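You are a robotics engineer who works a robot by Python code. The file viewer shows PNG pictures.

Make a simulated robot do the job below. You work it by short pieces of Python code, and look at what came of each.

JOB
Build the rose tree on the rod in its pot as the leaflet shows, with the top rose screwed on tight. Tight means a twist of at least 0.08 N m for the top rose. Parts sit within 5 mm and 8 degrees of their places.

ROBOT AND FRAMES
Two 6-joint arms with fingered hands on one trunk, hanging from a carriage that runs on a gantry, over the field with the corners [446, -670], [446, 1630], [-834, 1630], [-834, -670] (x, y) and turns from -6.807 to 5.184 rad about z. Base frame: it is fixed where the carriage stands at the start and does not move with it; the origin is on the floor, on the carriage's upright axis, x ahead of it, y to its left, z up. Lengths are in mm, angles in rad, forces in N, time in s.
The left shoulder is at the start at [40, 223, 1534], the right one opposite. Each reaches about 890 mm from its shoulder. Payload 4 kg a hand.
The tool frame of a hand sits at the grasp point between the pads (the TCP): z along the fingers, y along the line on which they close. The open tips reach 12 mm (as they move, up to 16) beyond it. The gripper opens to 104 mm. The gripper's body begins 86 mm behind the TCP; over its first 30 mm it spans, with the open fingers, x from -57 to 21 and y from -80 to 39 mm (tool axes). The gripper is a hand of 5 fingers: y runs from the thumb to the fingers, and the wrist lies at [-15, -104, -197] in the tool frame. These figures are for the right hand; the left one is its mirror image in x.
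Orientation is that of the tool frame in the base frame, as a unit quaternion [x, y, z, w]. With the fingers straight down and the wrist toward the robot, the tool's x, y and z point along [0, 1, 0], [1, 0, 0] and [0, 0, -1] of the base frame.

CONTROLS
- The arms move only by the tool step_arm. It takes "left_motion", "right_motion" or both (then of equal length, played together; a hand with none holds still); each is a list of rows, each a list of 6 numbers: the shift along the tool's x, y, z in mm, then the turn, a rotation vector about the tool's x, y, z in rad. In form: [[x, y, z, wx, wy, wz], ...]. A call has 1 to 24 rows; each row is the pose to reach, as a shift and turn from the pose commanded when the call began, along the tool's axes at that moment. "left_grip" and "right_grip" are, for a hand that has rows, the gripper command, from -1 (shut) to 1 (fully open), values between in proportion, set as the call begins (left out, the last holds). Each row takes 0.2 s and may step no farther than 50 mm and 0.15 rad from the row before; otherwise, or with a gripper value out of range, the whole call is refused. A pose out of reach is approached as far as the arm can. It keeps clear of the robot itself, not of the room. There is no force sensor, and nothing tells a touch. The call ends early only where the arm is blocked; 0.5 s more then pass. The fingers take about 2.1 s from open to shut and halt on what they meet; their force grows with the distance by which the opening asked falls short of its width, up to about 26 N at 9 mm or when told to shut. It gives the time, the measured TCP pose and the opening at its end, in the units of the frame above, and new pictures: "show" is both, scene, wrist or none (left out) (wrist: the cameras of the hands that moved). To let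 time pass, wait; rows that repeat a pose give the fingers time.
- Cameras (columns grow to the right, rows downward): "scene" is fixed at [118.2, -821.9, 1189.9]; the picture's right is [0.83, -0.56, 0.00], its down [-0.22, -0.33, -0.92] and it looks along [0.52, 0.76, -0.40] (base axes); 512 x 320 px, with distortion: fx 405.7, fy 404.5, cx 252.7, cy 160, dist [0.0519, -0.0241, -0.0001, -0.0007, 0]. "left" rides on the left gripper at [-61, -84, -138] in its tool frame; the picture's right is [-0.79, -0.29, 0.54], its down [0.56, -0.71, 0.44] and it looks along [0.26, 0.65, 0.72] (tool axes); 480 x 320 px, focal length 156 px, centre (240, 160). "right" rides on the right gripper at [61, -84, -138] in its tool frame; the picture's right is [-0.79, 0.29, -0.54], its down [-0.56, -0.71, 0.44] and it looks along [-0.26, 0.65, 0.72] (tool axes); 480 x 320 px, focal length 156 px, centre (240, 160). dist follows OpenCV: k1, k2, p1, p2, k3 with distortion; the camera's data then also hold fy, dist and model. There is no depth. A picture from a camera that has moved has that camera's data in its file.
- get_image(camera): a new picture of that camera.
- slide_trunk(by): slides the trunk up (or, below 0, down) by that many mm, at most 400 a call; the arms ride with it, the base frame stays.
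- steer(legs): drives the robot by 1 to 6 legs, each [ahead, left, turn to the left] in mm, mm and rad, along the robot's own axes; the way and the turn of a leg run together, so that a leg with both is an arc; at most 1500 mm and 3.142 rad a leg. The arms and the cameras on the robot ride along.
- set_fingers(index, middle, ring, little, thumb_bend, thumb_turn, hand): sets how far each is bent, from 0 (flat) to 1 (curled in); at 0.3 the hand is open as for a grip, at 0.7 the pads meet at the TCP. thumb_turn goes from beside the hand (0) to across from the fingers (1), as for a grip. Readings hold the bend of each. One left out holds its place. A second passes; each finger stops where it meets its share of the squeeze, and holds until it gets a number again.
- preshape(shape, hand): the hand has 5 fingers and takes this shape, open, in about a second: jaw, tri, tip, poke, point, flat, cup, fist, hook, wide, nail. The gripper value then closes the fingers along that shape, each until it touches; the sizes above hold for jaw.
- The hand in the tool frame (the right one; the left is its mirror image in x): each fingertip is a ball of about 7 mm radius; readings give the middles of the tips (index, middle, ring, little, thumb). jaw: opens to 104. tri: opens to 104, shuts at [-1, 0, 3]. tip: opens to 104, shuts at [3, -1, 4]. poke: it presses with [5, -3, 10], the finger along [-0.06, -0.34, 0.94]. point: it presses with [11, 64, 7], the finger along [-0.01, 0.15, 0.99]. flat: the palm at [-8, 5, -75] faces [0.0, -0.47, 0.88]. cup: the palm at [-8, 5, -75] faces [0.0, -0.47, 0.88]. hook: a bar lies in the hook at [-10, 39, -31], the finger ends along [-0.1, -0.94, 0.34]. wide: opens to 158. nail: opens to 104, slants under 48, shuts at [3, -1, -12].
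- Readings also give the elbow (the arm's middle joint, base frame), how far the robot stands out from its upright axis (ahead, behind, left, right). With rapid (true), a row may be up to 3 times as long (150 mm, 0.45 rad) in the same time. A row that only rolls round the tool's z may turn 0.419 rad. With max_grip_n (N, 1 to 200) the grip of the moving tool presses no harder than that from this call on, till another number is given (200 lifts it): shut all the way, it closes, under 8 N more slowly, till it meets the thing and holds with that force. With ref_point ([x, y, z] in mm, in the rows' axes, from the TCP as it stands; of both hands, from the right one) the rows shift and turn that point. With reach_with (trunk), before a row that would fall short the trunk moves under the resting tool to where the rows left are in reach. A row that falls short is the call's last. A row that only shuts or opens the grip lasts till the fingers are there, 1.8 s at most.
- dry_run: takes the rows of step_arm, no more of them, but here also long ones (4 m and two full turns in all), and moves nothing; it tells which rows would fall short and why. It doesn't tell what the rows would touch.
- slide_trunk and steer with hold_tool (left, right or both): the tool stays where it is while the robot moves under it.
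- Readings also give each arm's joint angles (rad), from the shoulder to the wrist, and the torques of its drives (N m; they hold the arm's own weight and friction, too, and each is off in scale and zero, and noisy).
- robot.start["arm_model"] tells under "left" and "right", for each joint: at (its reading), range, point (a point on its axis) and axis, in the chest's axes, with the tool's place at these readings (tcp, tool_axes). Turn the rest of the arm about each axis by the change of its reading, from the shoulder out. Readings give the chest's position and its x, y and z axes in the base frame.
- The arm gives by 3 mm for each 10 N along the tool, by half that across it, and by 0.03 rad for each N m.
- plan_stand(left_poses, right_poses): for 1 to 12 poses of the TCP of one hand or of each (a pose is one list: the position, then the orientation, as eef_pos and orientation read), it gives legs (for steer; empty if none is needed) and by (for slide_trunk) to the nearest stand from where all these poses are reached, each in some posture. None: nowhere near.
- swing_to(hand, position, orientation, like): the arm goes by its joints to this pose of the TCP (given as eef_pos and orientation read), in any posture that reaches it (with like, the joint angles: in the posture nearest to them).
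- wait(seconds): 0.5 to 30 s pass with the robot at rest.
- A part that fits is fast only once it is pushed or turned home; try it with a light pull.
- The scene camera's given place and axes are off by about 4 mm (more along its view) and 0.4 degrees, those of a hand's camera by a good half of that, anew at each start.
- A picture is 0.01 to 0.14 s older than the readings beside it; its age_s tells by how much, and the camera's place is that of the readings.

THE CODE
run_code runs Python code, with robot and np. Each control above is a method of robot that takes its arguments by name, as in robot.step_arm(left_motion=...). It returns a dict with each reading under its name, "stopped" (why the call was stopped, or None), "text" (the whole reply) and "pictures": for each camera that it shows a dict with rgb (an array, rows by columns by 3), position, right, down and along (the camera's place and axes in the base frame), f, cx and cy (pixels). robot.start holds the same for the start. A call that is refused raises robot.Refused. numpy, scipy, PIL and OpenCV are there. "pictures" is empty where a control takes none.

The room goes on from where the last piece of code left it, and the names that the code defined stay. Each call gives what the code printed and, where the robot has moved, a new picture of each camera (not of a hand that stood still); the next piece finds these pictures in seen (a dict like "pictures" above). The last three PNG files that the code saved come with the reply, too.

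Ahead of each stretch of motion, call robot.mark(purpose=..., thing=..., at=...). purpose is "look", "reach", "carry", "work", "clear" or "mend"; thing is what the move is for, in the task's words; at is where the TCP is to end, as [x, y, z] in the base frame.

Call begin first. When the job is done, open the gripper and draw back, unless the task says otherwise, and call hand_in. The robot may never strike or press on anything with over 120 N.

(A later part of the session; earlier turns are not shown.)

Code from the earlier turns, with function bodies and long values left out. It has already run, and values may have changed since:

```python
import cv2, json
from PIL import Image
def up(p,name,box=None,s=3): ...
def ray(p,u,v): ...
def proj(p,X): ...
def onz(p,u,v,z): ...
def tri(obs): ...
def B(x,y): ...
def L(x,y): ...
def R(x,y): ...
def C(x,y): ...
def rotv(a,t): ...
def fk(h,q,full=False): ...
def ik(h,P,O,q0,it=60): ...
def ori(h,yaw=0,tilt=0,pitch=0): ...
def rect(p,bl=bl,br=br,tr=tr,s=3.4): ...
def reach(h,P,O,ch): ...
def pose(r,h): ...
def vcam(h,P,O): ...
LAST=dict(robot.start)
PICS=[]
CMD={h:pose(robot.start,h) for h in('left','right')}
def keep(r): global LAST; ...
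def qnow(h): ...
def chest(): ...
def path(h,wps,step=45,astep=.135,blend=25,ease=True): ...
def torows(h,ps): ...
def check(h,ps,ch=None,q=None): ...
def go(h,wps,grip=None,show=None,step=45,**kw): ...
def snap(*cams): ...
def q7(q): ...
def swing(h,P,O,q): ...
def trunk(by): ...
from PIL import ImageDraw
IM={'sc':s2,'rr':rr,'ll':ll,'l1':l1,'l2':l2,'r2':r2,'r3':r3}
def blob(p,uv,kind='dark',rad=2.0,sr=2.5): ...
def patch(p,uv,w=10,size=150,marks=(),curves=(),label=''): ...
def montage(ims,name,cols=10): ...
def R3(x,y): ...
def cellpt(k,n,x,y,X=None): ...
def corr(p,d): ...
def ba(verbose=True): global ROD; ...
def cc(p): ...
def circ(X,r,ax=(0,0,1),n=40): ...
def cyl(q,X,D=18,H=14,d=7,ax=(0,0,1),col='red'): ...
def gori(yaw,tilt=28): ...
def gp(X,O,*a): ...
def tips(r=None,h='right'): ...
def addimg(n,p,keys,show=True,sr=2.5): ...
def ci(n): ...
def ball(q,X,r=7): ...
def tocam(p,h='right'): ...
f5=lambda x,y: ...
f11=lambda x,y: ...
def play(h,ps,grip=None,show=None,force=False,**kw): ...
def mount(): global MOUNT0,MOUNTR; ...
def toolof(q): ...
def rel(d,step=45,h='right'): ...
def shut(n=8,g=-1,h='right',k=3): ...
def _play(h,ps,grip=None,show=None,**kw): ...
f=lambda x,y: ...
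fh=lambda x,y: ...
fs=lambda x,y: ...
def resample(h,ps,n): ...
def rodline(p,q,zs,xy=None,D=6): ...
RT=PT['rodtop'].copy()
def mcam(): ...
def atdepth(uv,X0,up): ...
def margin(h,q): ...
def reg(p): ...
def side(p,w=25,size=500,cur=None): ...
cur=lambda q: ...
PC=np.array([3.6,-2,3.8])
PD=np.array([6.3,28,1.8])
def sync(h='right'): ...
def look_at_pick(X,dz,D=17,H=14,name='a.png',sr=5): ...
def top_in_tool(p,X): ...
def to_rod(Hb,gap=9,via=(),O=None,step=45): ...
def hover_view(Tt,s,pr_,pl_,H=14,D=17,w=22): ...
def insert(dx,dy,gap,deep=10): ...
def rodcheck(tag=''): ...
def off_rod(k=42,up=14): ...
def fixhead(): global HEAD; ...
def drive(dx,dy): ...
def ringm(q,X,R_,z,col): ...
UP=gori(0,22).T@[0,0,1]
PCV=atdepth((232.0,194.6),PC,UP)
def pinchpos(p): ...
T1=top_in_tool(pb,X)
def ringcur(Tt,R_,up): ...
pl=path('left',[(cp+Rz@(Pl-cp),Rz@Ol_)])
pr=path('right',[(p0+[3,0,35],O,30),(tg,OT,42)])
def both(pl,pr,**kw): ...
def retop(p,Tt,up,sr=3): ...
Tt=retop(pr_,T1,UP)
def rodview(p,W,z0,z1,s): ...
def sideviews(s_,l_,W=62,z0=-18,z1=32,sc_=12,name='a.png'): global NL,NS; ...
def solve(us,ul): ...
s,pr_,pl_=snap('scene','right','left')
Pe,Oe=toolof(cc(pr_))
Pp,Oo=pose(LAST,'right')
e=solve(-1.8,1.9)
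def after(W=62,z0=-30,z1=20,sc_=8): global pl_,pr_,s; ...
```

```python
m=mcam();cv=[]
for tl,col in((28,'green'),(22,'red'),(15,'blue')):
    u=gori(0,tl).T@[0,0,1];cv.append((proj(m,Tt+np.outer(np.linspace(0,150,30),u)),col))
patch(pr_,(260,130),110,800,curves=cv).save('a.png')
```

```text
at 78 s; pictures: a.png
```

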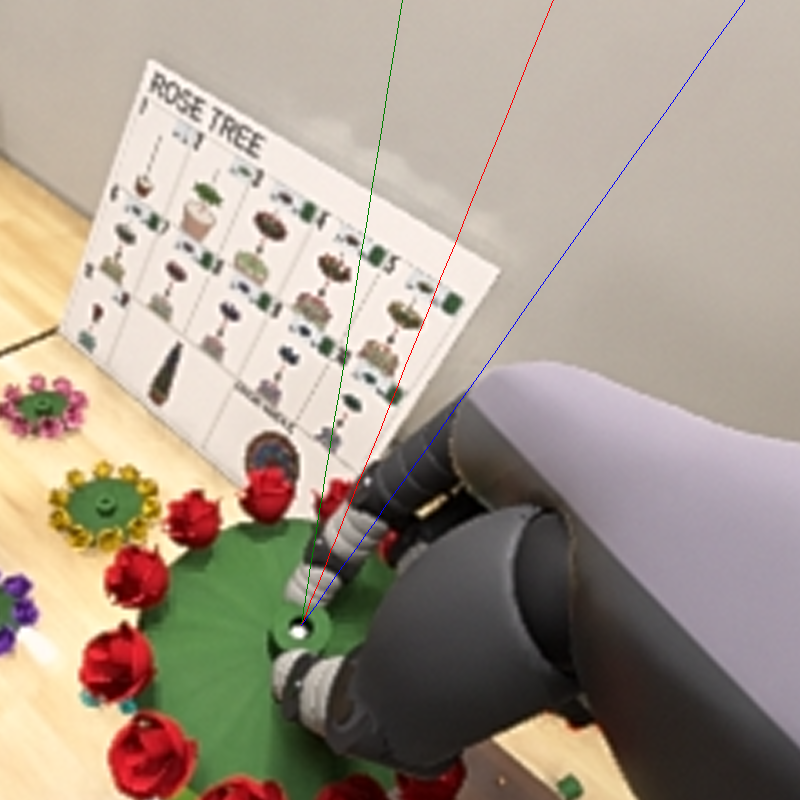

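```python
def slide(dz,g=-0.42,thing=''):
    p0,O=CMD['right'];w=[(p0+[0,0,-dz],O,12)]
    if dz>50: w=[(p0+[0,0,-15],O,15),(p0+[0,0,-dz+14],O,38)]+w
    P0=pose(LAST,'right')[0];r=play('right',path('right',w));print('moved',pose(r,'right')[0]-P0,r['right_joint torques'])
    a=snap('left')
    robot.mark(purpose='clear',thing=thing,at=(CMD['right'][0]+[30,-30,35]).tolist())
    r=play('right',[CMD['right']],grip=g,max_grip_n=20)
    s_,l_=snap('scene','left');z=CMD['right'][0][2]-RT[2]
    montage([rodview(p,65,z-50,z+25,5.5)[0] for p in(a,l_,s_)],'a.png',2)
    print('rod',[round(float(x[2]),2) for x in rodline(s_,cc(s_),[1000,1015])],[round(float(x[2]),2) for x in rodline(l_,cc(l_),[1000,1015])])
slide(225,thing='red ring')
def lying(X,az,q,col='red'):
    ax=np.array([np.cos(np.radians(az)),np.sin(np.radians(az)),0]);return cyl(q,np.array(X)+7*ax,17,14,ax=ax,col=col)
XE,_=tri([(ci('sc'),*B(670,663)[1:]),(ci('r5'),130+1010/10-.5,115+180/10-.5)]);XF,_=tri([(ci('sc'),*B(897,395)[1:]),(ci('ll'),*L(1178,348)[1:]),(ci('r3'),*R3(642,131)[1:])]);print(XE,XF)
ims=[patch(IM[n],proj(ci(n),X)[0],10,300,curves=lying(X,az,ci(n)),label=n) for X,az,ns in((XE,-100,('s17','r5','r6','r22','r2')),(XF,-70,('s17','ll','r3','r5','r6'))) for n in ns]
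montage(ims,'b.png',5)
```

```text
right t 80.1 at [ 485.2 -155.4  818.1] err [-0.33  0.86  1.2 ] [-1.  8. -3.] w 14.4
moved [  -1.2    0.3 -225.4] [8.44, -0.29, 0.04, 6.61, -0.24, -0.16, 0.01]
right t 81.7 at [ 483.2 -153.7  817.2] err [-2.33  2.56  0.3 ] [-1. 11. -3.] w 31.6
rod [-2.5, -0.6] [-0.0, -0.0]
[ 509.7 -417.2  728.2] [ 677.5 -353.4  729.7]
at 82 s; pictures: scene, right, a.png, b.png
```

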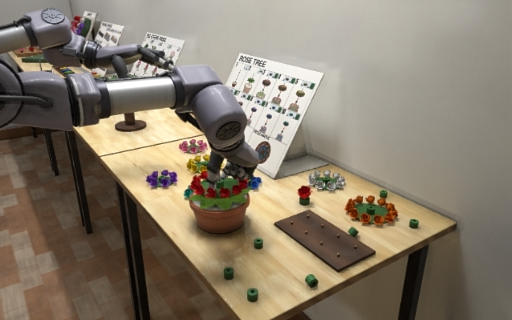

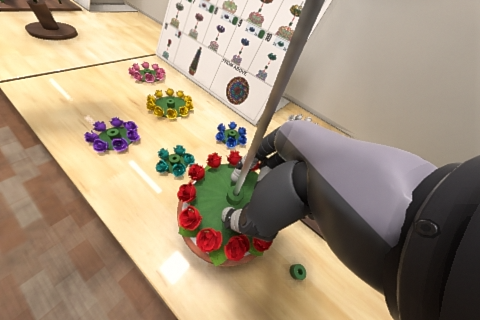

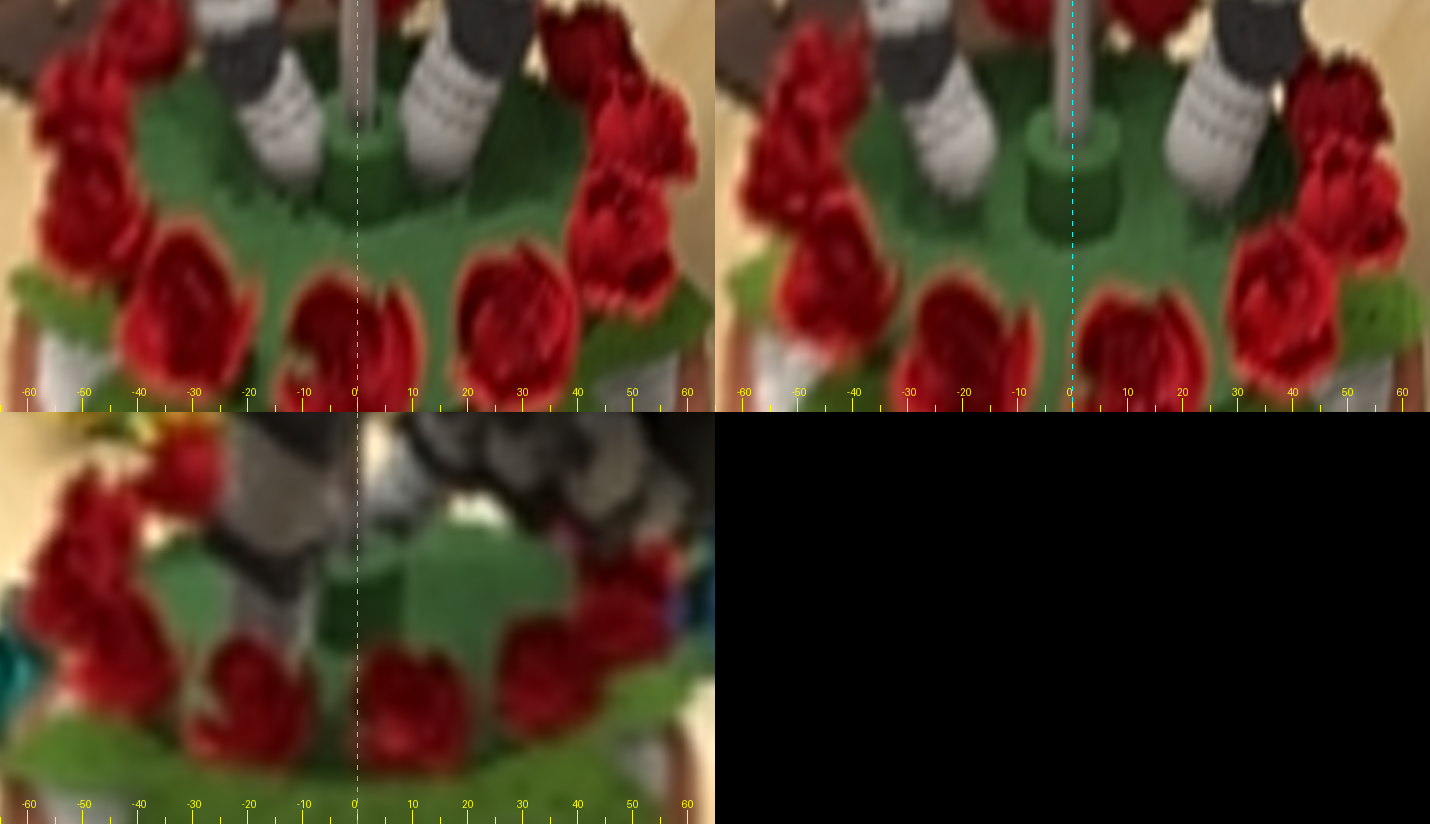

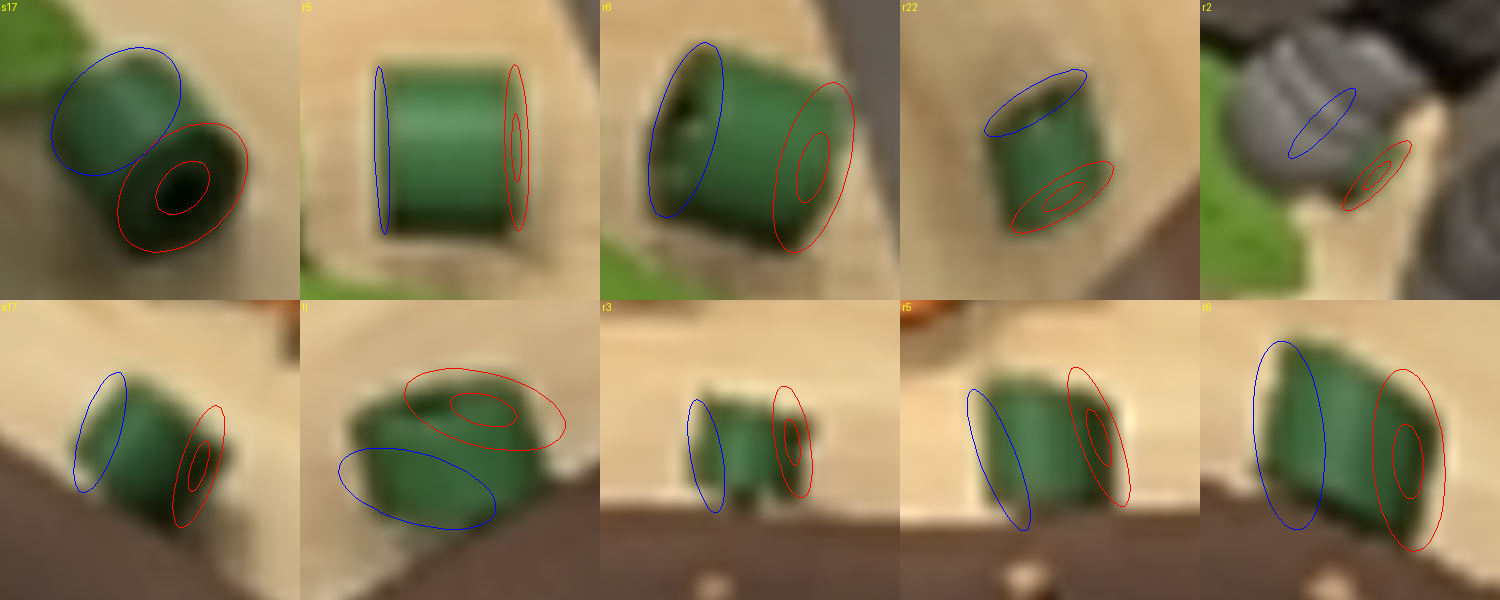

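```python
XE=np.array([509.7,-417.2,727.8])
def out_of_ring(up=26,k=50):
    p0,O=CMD['right'];d=O@PD;d/=np.linalg.norm(d);return [(p0+[0,0,up],O,26),(p0+np.cross(d,[0,0,1])*k+[0,0,up+8],O,35)]
sync()
for tp in(-25,-30,-35):
    O=gori(-10,tp)
    ps=path('right',out_of_ring()+[gp([525,-330,850],gori(15,5)),gp(XE+[0,0,50],O),gp(XE+[0,0,20],O,28),gp(XE+[0,0,4],O,11)]);print(tp,len(ps),check('right',ps))
    for yaw in(15,25,35,45): print('   ',yaw,[round(float(reach('right',gp(np.r_[RT[:2],z],gori(yaw,90+tp))[0],gori(yaw,90+tp),chest())[0]),2) for z in(1065,950,850)])
```

```text
-25 14 (0.3, 0.3, array([ 0.29,  0.13,  0.53, -1.3 , -0.47,  1.34]))
    15 [0.38, 0.71, 0.8]
    25 [0.51, 0.68, 0.72]
    35 [0.43, 0.51, 0.33]
    45 [0.26, 0.36, -1.0]
-30 14 (0.22, 0.31, array([ 0.32,  0.12,  0.46, -1.45, -0.53,  1.44]))
    15 [0.34, 0.65, 0.76]
    25 [0.46, 0.68, 0.77]
    35 [0.42, 0.52, 0.6]
    45 [0.26, 0.38, -1.0]
-35 15 (0.11, 0.3, array([ 0.37,  0.11,  0.35, -1.61, -0.6 ,  1.55]))
    15 [0.3, 0.6, 0.72]
    25 [0.41, 0.68, 0.74]
    35 [0.4, 0.53, 0.67]
    45 [0.26, 0.39, 0.46]
at 82 s; pictures: none, as the robot has not moved
```

```python
tp=-27;O=gori(-10,tp)
robot.mark(purpose='reach',thing='spacer 2',at=XE.tolist())
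ps=path('right',out_of_ring()+[gp([525,-330,850],gori(15,5)),gp(XE+[0,0,50],O),gp(XE+[0,0,22],O,28),gp(XE+[0,0,7],O,11)])
r=play('right',ps,grip=-0.42)
s,p=snap('scene','right');q=cc(p);print(pinchpos(p),r['right_joint torques'])
montage([patch(p,(233,193),28,750,curves=lying(XE,-100,q),marks=[((232,194.6),'cyan')]),patch(s,(310,275),25,750,curves=lying(XE,-100,cc(s)))],'a.png')
```

```text
right t 85.0 at [ 510.2 -422.1  743. ] err [-0.09 -2.97  2.97] [-4. 14. -3.] w 32.1
[ 511.61 -422.5   737.93] [8.07, -0.87, 0.16, 2.51, 0.49, 1.24, 0.44]
at 85 s; pictures: scene, right, a.png
```

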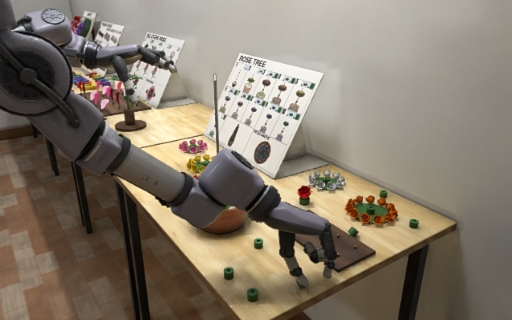

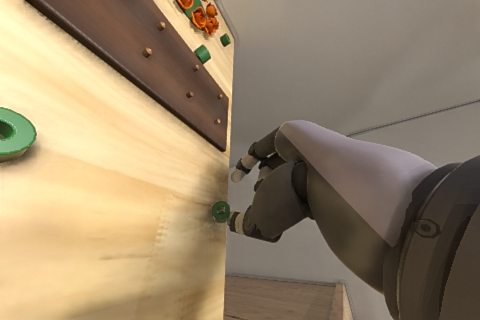

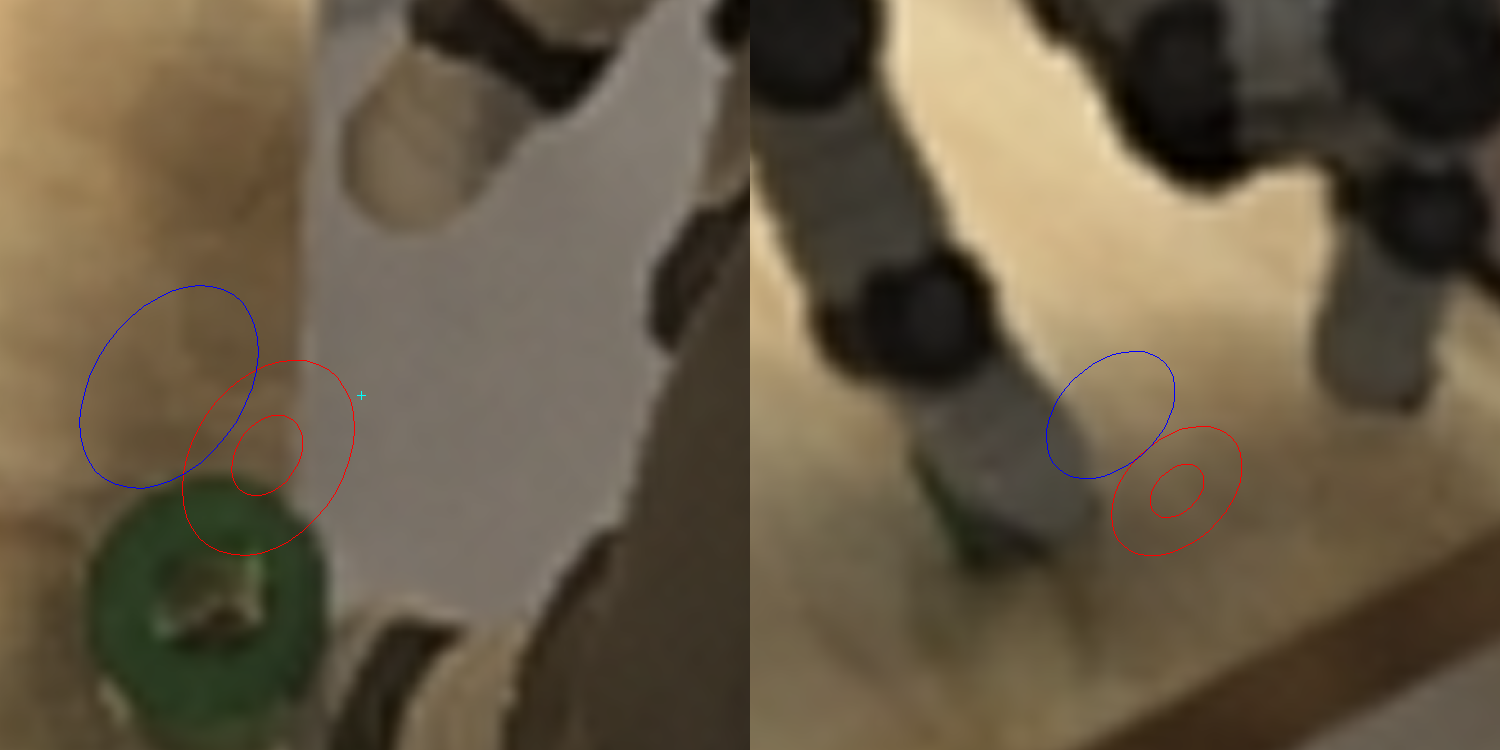

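```python
sp=[x for x in PICS if x['cam']=='scene']
print([(x['rd']['time'] if x['rd'] else 0) for x in sp[-8:]])
s2_,p2,l2_=snap('scene','right','left')
montage([patch(x,(305,280),22,375,curves=lying(XE,-100,cc(x))) for x in sp[-4:]+[s2_]]+[patch(p2,(225,205),22,375),patch(l2_,proj(cc(l2_),XE)[0],22,375,curves=lying(XE,-100,cc(l2_)))],'a.png',4)
print(onz(cc(p2),220.5,209.8,727.8),tips())
```

```text
[58.4, 61.0, 66.1, 76.0, 76.8, 78.2, 81.7, 85.0]
[ 495.7  -417.11  727.8 ] [[ 532.97 -425.76  739.27]
 [ 486.98 -419.82  740.04]]
at 85 s; pictures: a.png
```

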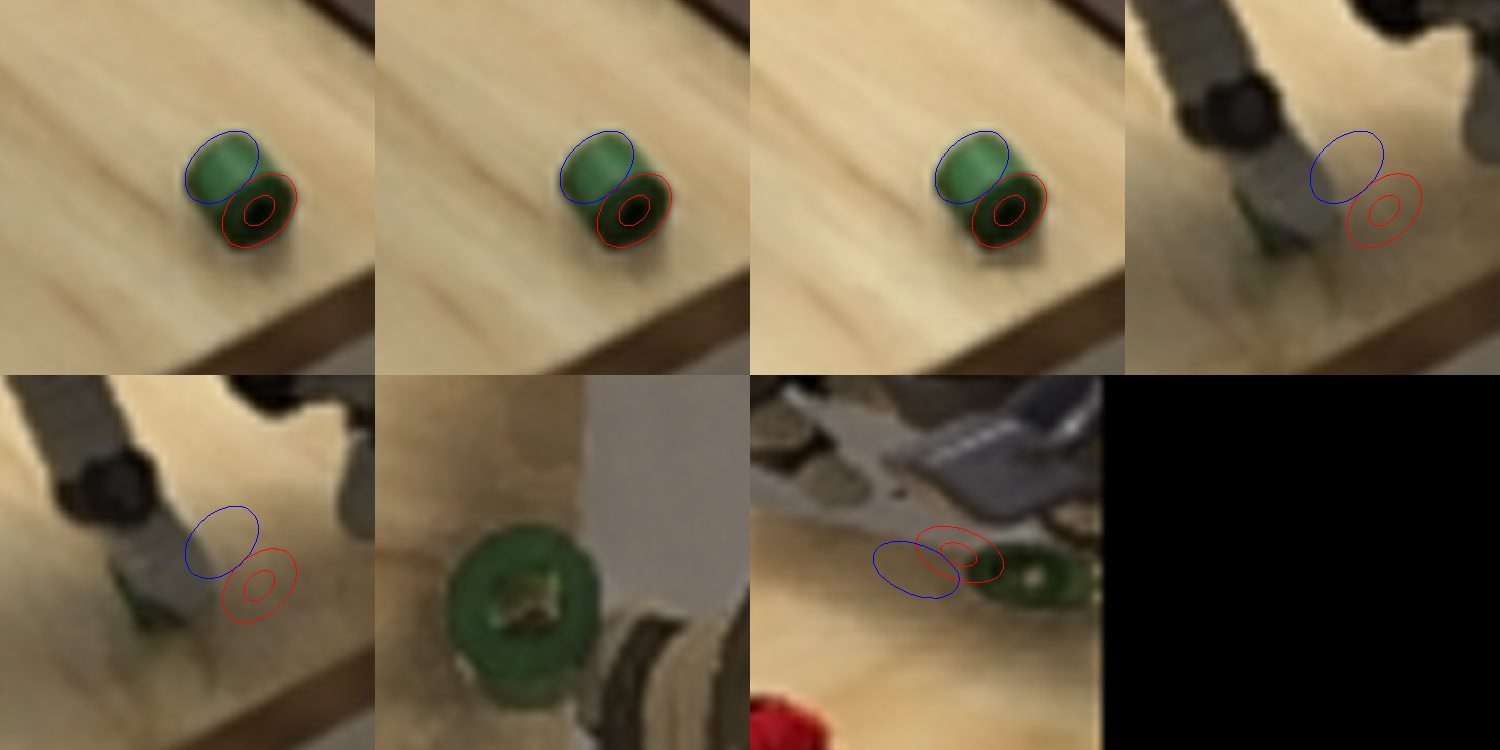

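```python
ul=proj(cc(l2_),XE)[0]+np.array([95,16])/8.52
print(tri([(cc(p2),220.7,210.4),(cc(l2_),*ul)]),tri([(cc(p2),220.7,210.4),(cc(s2_),305+(145-187)/8.52,280+(225-187)/8.52)]))
ims=[]
def tilted(X,az,el,q): 
    ax=np.array([np.cos(np.radians(az))*np.cos(np.radians(el)),np.sin(np.radians(az))*np.cos(np.radians(el)),np.sin(np.radians(el))]);return cyl(q,np.array(X),17,14,ax=ax)
Xf=onz(cc(p2),220.7,210.4,733);print(Xf)
for x,w in((p2,16),(l2_,14),(s2_,12)):
    q=cc(x);ims.append(patch(x,proj(q,Xf)[0],w,500))
for x,w in((p2,16),(l2_,14),(s2_,12)):
    q=cc(x);ims.append(patch(x,proj(q,Xf)[0],w,500,curves=tilted(Xf,105,30,q)+[(ball(q,tips()[1]),'cyan')]))
montage(ims,'a.png',3)
```

```text
(array([ 494.5, -418. ,  728.2]), [0.9, 0.9]) (array([ 491.4, -414. ,  728.1]), [3.6, 3.6])
[ 493.52 -410.57  733.  ]
at 85 s; pictures: a.png
```

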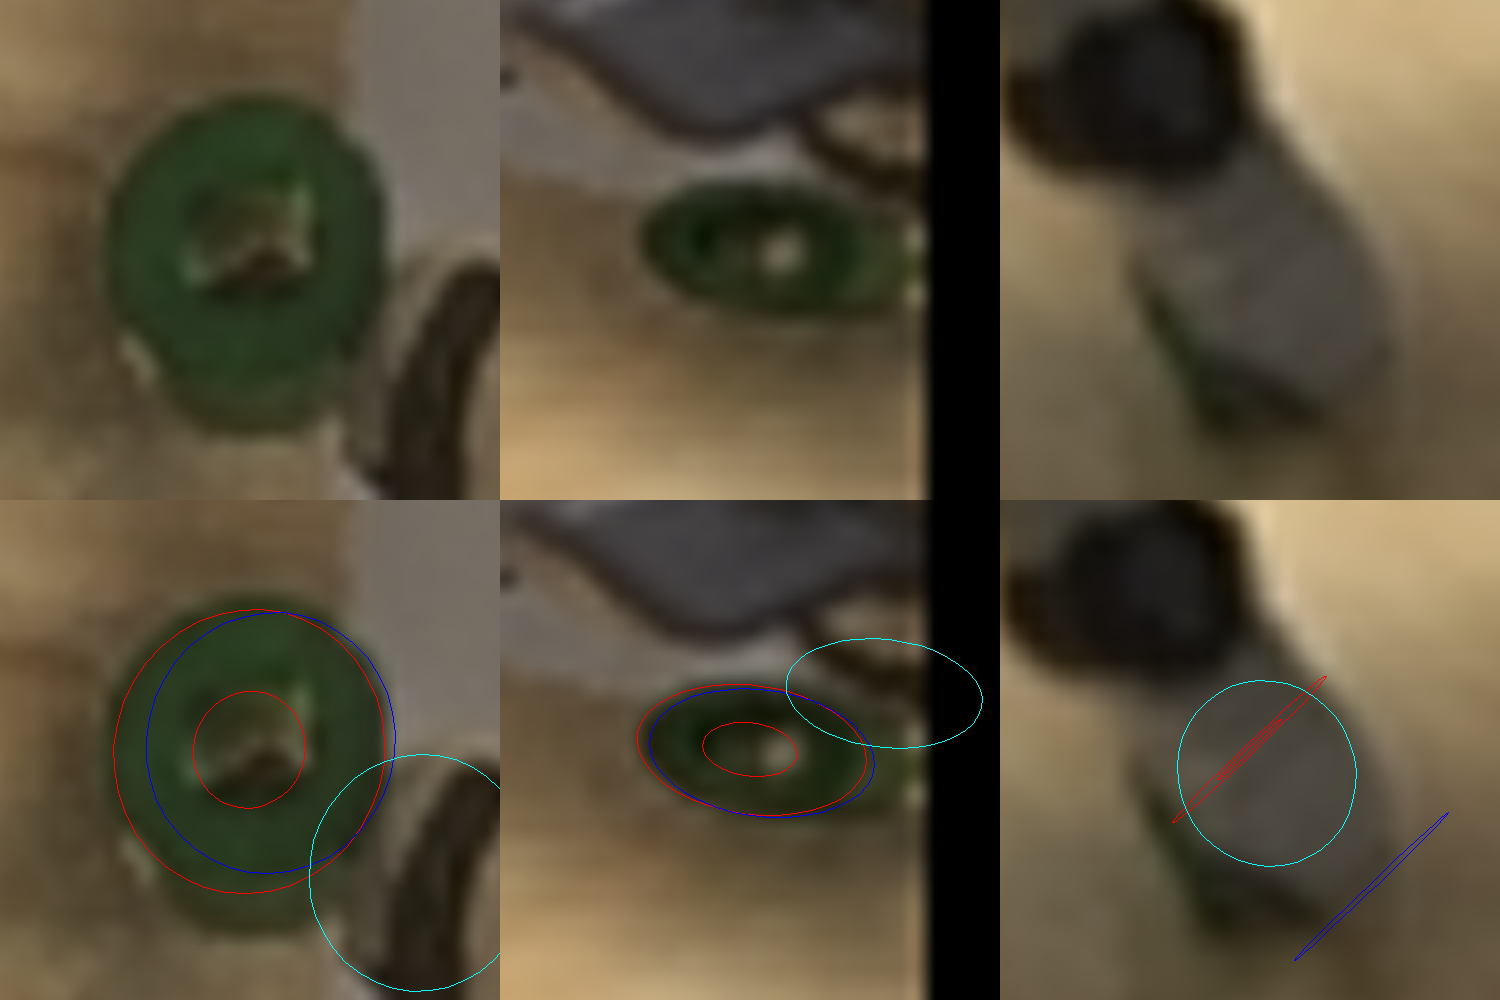

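```python
robot.mark(purpose='mend',thing='spacer 2',at=[492,-415,731])
p0,O=CMD['right'];r=play('right',[(p0+[0,0,z],O) for z in(3,7,12,18)])
s2_,p2,l2_=snap('scene','right','left')
Xg=np.array([492,-415,728.])
montage([patch(x,proj(cc(x),Xg)[0],w,500,curves=lying(Xg,-92,cc(x))) for x,w in((p2,25),(l2_,20),(s2_,18))],'a.png',3)
```

```text
right t 87.1 at [ 509.2 -421.   758.2] err [-1.09 -1.87  0.17] [ 3. 10. -8.] w 31.5
at 87 s; pictures: scene, right, a.png
```

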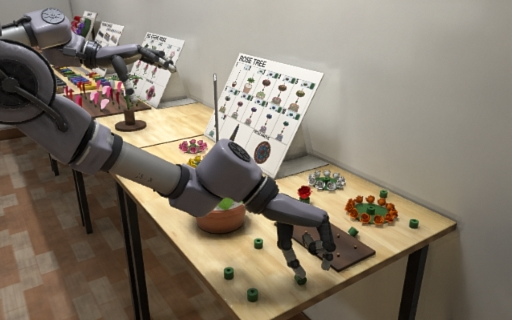

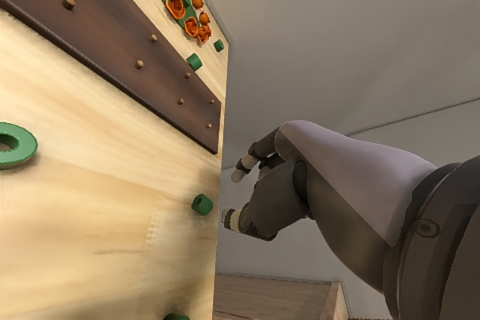

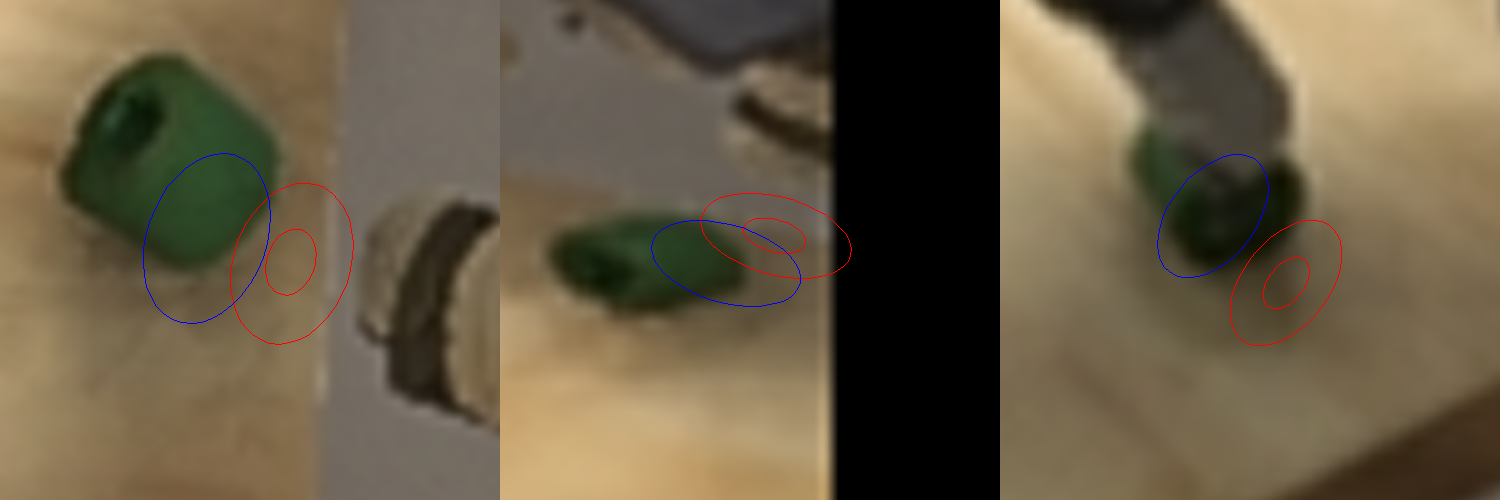

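```python
from scipy.optimize import minimize
def green(p):
    a=p['rgb'].astype(float)+4;return np.clip(((a[...,1]-a[...,0])/(a[...,1]+a[...,0])+.05)/.2,0,1)
def axis(az,el): az,el=np.radians([az,el]);return np.array([np.cos(az)*np.cos(el),np.sin(az)*np.cos(el),np.sin(el)])
def sil(q,X,ax,box,D=17,H=14,s=6):
    pts=np.vstack([proj(q,circ(X+k*H/2*ax,D/2,ax,24)) for k in(-1,1)]);pts=((pts-box[:2]+.5)*s-.5)*16
    m=np.zeros(((box[3]-box[1])*s,(box[2]-box[0])*s),np.uint8);cv2.fillConvexPoly(m,cv2.convexHull(pts.astype(np.int32)),255,cv2.LINE_AA,4)
    return cv2.GaussianBlur(cv2.resize(m.astype(np.float32)/255,(box[2]-box[0],box[3]-box[1]),interpolation=cv2.INTER_AREA),(0,0),.6)
def fitlying(p,X0,az0,w=18,z=727.8):
    q=cc(p);u=proj(q,X0)[0].astype(int);box=np.array([u[0]-w,u[1]-w,u[0]+w,u[1]+w]);G=green(p)[box[1]:box[3],box[0]:box[2]]
    f=lambda x:((sil(q,np.array([x[0],x[1],z]),axis(x[2],0),box)-G)**2).sum()
    x0=np.array([X0[0],X0[1],az0]);r=minimize(f,x0,method='Nelder-Mead',options=dict(initial_simplex=np.vstack([x0,x0+np.diag([3,3,12.])]),xatol=.05));print(r.x,r.fun)
    return np.array([r.x[0],r.x[1],z]),r.x[2]
XE,azE=fitlying(p2,np.array([496,-402,728.]),-110)
montage([patch(x,proj(cc(x),XE)[0],w,500,curves=lying(XE,azE,cc(x))) for x,w in((p2,18),(l2_,15),(s2_,14))],'a.png',3);print(pinchpos(p2))
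```

```text
[ 498.86 -403.   -108.6 ] 13.98896663679259
[ 509.68 -420.43  752.21]
at 87 s; pictures: a.png
```

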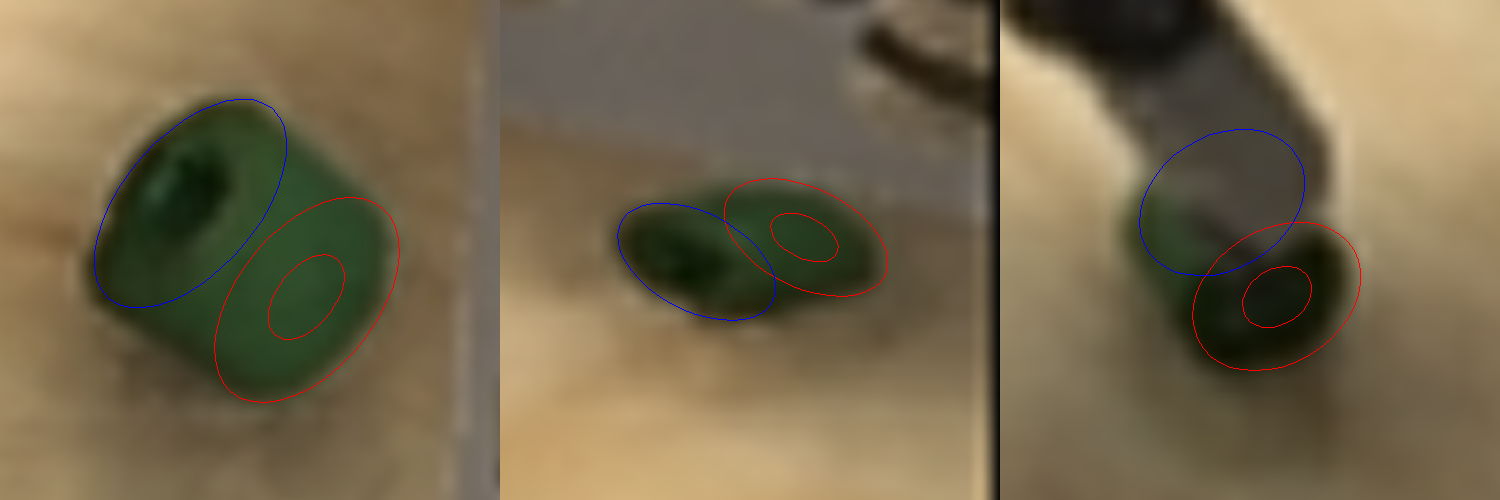

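```python
tp=-23;O=gori(azE+90,tp);Pe,Oe=toolof(cc(p2));off=Pe-CMD['right'][0];print(off)
T=lambda X:(np.array(X)-O@PCV-off,O)
ps=path('right',[(*T(XE+[0,0,23]),14),(*T(XE+[0,0,20]),3),(*T(XE+[0,0,3.]),6)])
robot.mark(purpose='reach',thing='spacer 2',at=XE.tolist())
r=play('right',ps)
s2_,p2=snap('scene','right');print(pinchpos(p2),r['right_joint torques'])
XE2,az2=fitlying(p2,XE,azE,12)
montage([patch(x,proj(cc(x),XE)[0],w,700,curves=lying(XE2,az2,cc(x))+[(ball(cc(x),t),'cyan') for t in tips()]) for x,w in((p2,30),(s2_,22))],'a.png',3)
```

```text
[-0.91 -2.21 -1.54]
right t 88.6 at [ 497.8 -404.1  737.1] err [-1.42 -2.2   0.56] [3. 8. 0.] w 31.5
[ 498.59 -403.86  732.41] [10.71, 3.06, 0.06, 5.84, -0.54, -0.2, 0.01]
[ 498.54 -403.91  -93.95] 33.57562611031746
at 89 s; pictures: scene, right, a.png
```

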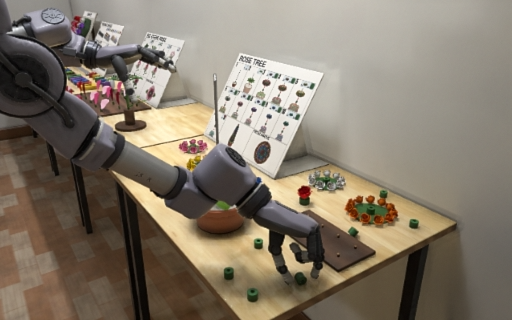

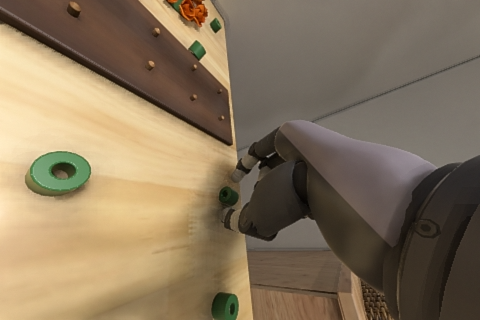

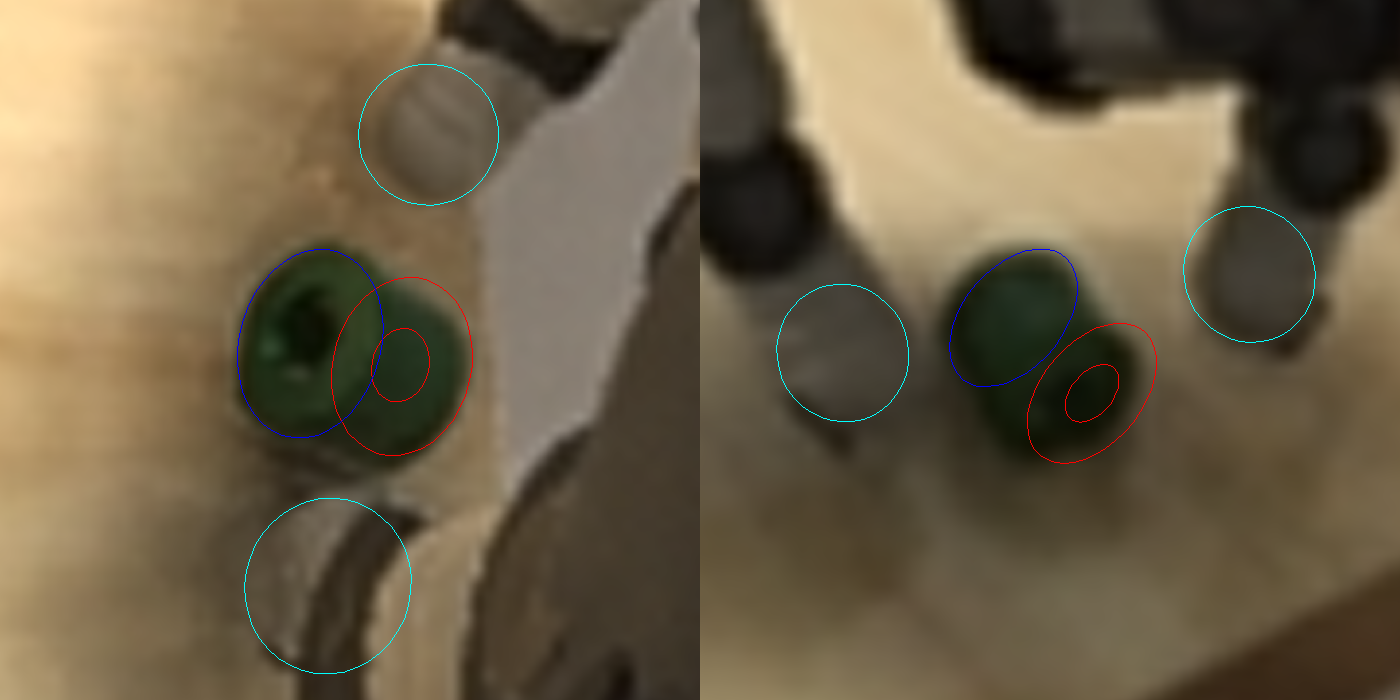

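```python
r=play('right',rel([0,0.3,-1.8]));pa=snap('right');print(pinchpos(pa))
shut(8,k=4);pb=snap('right');print(pinchpos(pb))
robot.mark(purpose='carry',thing='spacer 2',at=[483,-153,850])
p0,O=CMD['right'];r=play('right',[(p0+[0,0,z],O) for z in(6,16,32)]);print(r['right_fingertips'])
s2_,pc=snap('scene','right')
Pe,Oe=toolof(cc(pa));Cs=Oe.T@(XE-Pe);AX=Oe.T@-axis(azE,0);print(Cs,AX)
montage([patch(x,(232,195),20,500,curves=cyl(mcam(),Cs+7*AX,17,14,ax=AX)) for x in(pa,pb,pc)],'a.png',3)
```

```text
right t 89.7 at [ 499.2 -402.7  736.1] err [-0.02 -1.1   1.36] [5. 9. 0.] w 31.6
[ 498.6  -401.77  731.1 ]
right t 91.7 at [ 499.6 -402.3  736.9] err [ 0.38 -0.7   2.16] [3. 8. 0.] w 13.5
[5.5 9.1 3.6] [ -1.2 -13.    2.1] mid [ 2.15 -1.95  2.85] dist 23.1
[ 499.19 -401.92  731.72]
right t 92.9 at [ 498.1 -403.   766.6] err [-1.12 -1.4  -0.14] [5. 9. 0.] w 1.6
[[5.8, 7.0, 4.1], [-9.8, -3.3, -47.5], [-26.6, -7.6, -55.1], [-41.7, -10.0, -61.6], [0.1, -9.6, 3.2]]
[ 3.04 -0.26  6.89] [ 0.91 -0.18 -0.38]
at 93 s; pictures: scene, right, a.png
```

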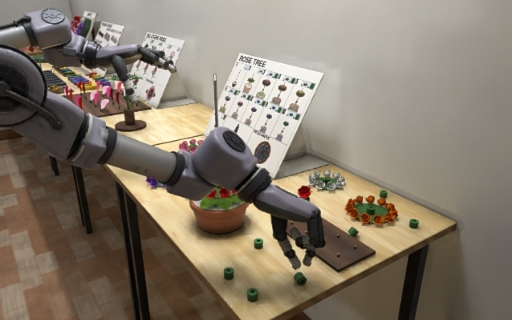

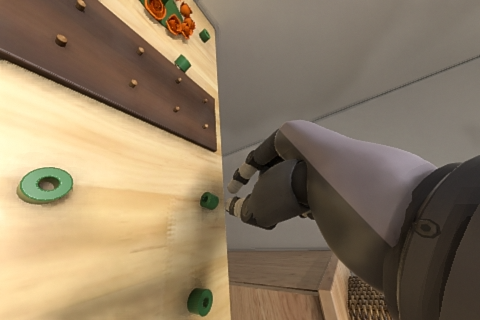

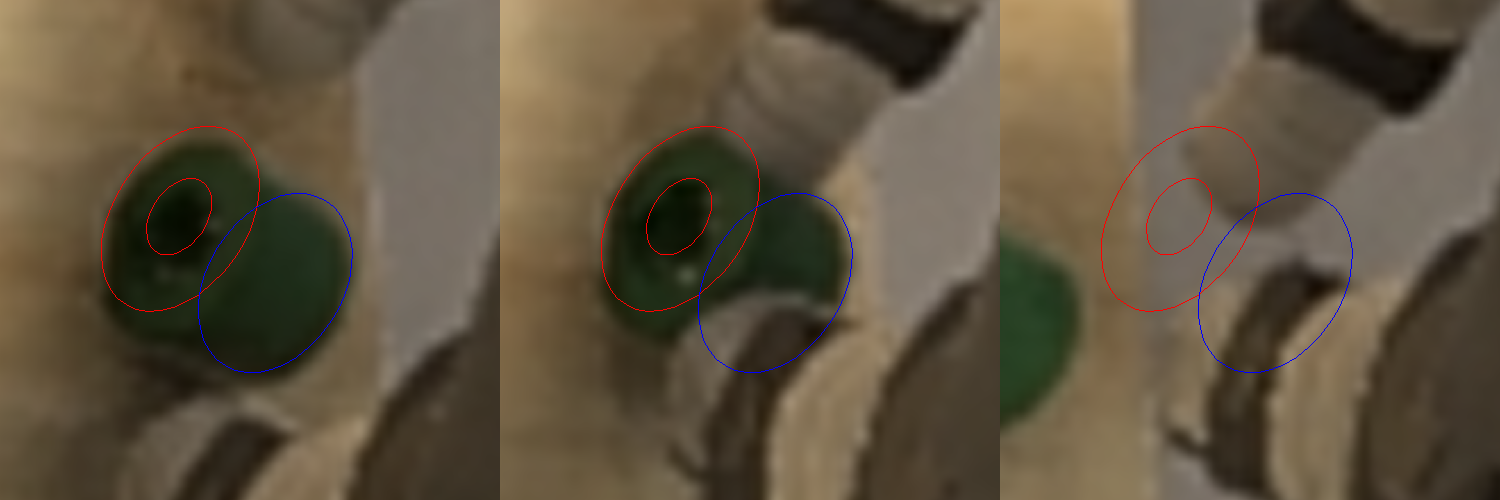

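```python
XE,azE=fitlying(pc,XE,azE,14)
patch(pc,proj(cc(pc),XE)[0],18,500,curves=lying(XE,azE,cc(pc))).save('a.png')
TIPP=(PC.copy(),PD.copy(),PCV.copy())
PCn=np.array([4.0,-2.2,-12.8]);PDn=np.array([7.5,36,1.2]);PCVn=PCn+(PCV-PC)
def mode(m):
    global PC,PD,PCV
    PC,PD,PCV=TIPP if m=='tip' else (PCn,PDn,PCVn)
mode('nail')
for tp in(0,-8):
    O=gori(azE+90,tp);print(check('right',path('right',[gp(XE+[0,0,25],O),gp(XE-[0,0,2],O)])))
    for yaw in(5,15,25,35): print('   ',yaw,[round(float(reach('right',gp(np.r_[RT[:2],z],gori(yaw,90+tp))[0],gori(yaw,90+tp),chest())[0]),2) for z in(1065,950,890)])
```

```text
[ 497.65 -404.12 -102.99] 10.993318490241085
(0.21, 0.27, array([ 0.26,  0.17,  0.65, -0.35, -0.31,  0.74]))
    5 [0.51, 0.93, 0.75]
    15 [0.64, 0.76, 0.47]
    25 [0.62, 0.55, -1.0]
    35 [0.41, 0.35, -1.0]
(0.22, 0.26, array([ 0.27,  0.15,  0.57, -0.78, -0.32,  1.08]))
    5 [0.43, 0.83, 0.85]
    15 [0.56, 0.8, 0.75]
    25 [0.62, 0.6, 0.42]
    35 [0.42, 0.41, -1.0]
at 93 s; pictures: a.png
```

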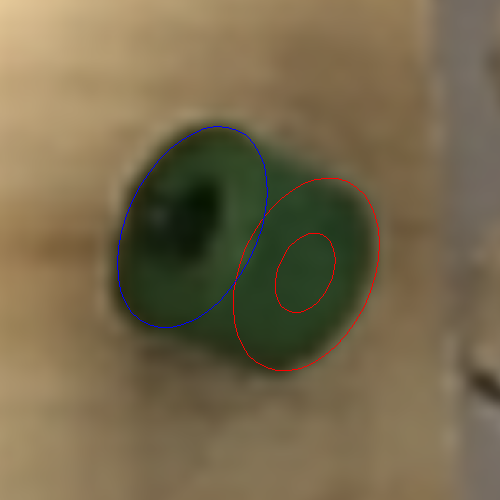

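```python
PDn=np.array([7.5,36,0.]);mode('nail')
robot.mark(purpose='mend',thing='spacer 2',at=XE.tolist())
r=keep(robot.preshape(shape='nail',hand='right'))
O=gori(azE+90,0);Pe,Oe=toolof(cc(pc));off=Pe-CMD['right'][0];print(off)
T=lambda X:(np.array(X)-O@PCV-off,O)
ps=path('right',[(*T(XE+[0,0,36]),8),(*T(XE+[0,0,22]),5)])
r=play('right',ps,grip=-0.42,max_grip_n=20);print(r['right_fingertips'])
s2_,p2=snap('scene','right');print(pinchpos(p2),tips(),r['right_joint torques'])
XE2,az2=fitlying(p2,XE,azE,12)
montage([patch(x,proj(cc(x),XE+[0,0,10])[0],w,700,curves=lying(XE,azE,cc(x))+[(ball(cc(x),t),'cyan') for t in tips()]) for x,w in((p2,34),(s2_,22))],'a.png',3)
```

```text
[-1.17 -2.86 -0.73]
right t 95.6 at [ 496.3 -405.7  739.2] err [-2.   -1.28  1.87] [5. 8. 0.] w 33.4
[[8.7, 21.8, -12.0], [-9.5, -3.8, -48.5], [-25.6, -6.9, -56.1], [-42.0, -9.3, -63.3], [1.4, -23.9, -12.3]]
[ 499.76 -402.95  751.93] [[ 519.83 -406.98  751.01]
 [ 475.28 -394.48  751.71]] [10.06, 5.06, 0.09, 5.93, -0.95, 0.55, 0.05]
[ 500.11 -404.22 -110.67] 12.07474080598613
at 96 s; pictures: scene, right, a.png
```

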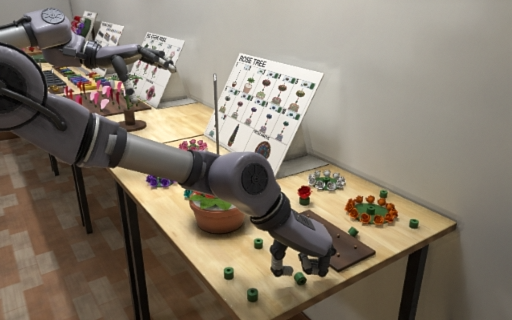

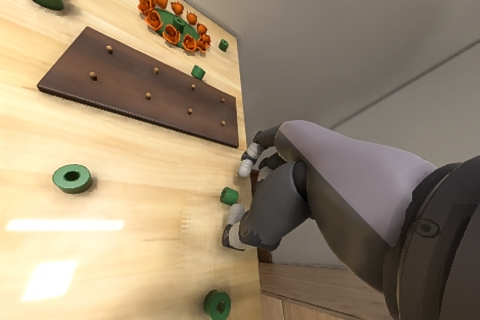

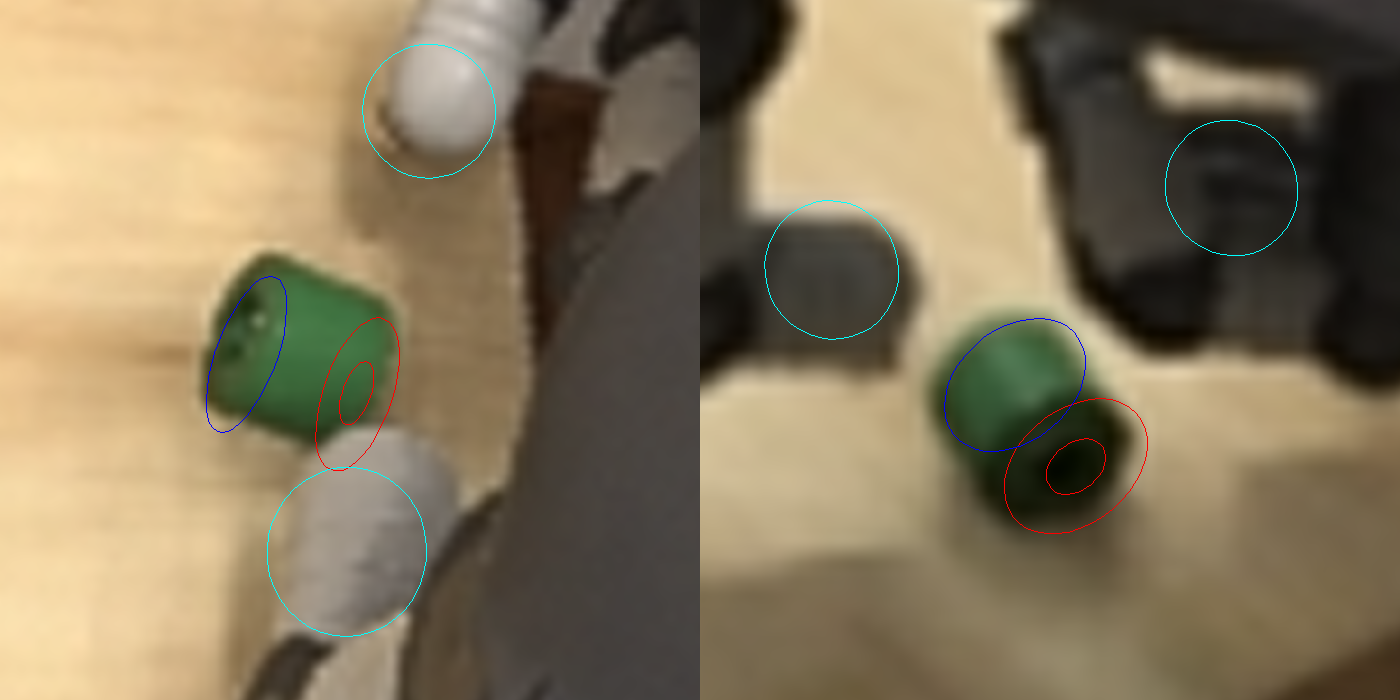

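```python
u0=proj(cc(p2),XE+[0,0,10])[0];mid=u0+(np.array([423,285])-349.5)*68/700;print(mid,proj(mcam(),PCVn))
PCVn=atdepth(mid,PCVn,np.array([0,0,-1.]));print(PCVn);mode('nail')
d=np.r_[XE2[:2],726.2]-pinchpos(p2);print(d)
p0,O=CMD['right']
r=play('right',path('right',[(p0+d+[0,0,14],O,12),(p0+d,O,5)]));print(r['right_joint torques'])
pa=snap('right');print(pinchpos(pa))
shut(5,k=5);pb=snap('right');print(pinchpos(pb),LAST['right_joint torques'])
montage([patch(x,(238,188),26,700,marks=[(mid,'cyan')]) for x in(pa,pb)],'a.png',3)
```

```text
[240.99 189.65] [[240.01 190.09]]
[  2.22   0.22 -13.2 ]
[ -0.26  -0.04 -25.72]
right t 96.9 at [ 497.4 -406.2  714.5] err [-0.64 -1.74  2.89] [5. 3. 0.] w 30.9
[8.12, 3.33, -0.04, 3.84, -0.27, 0.07, -0.07]
[ 499.89 -405.43  727.8 ]
right t 98.4 at [ 497.7 -405.7  714.3] err [-0.34 -1.24  2.69] [5. 3. 0.] w 14.5
[  6.9  11.1 -12.4] [  0.8 -16.2 -13.7] mid [  3.85  -2.55 -13.05] dist 28.0
[ 500.24 -404.92  727.56] [8.96, 3.49, 0.05, 3.27, -0.58, 0.04, -0.03]
at 98 s; pictures: scene, right, a.png
```

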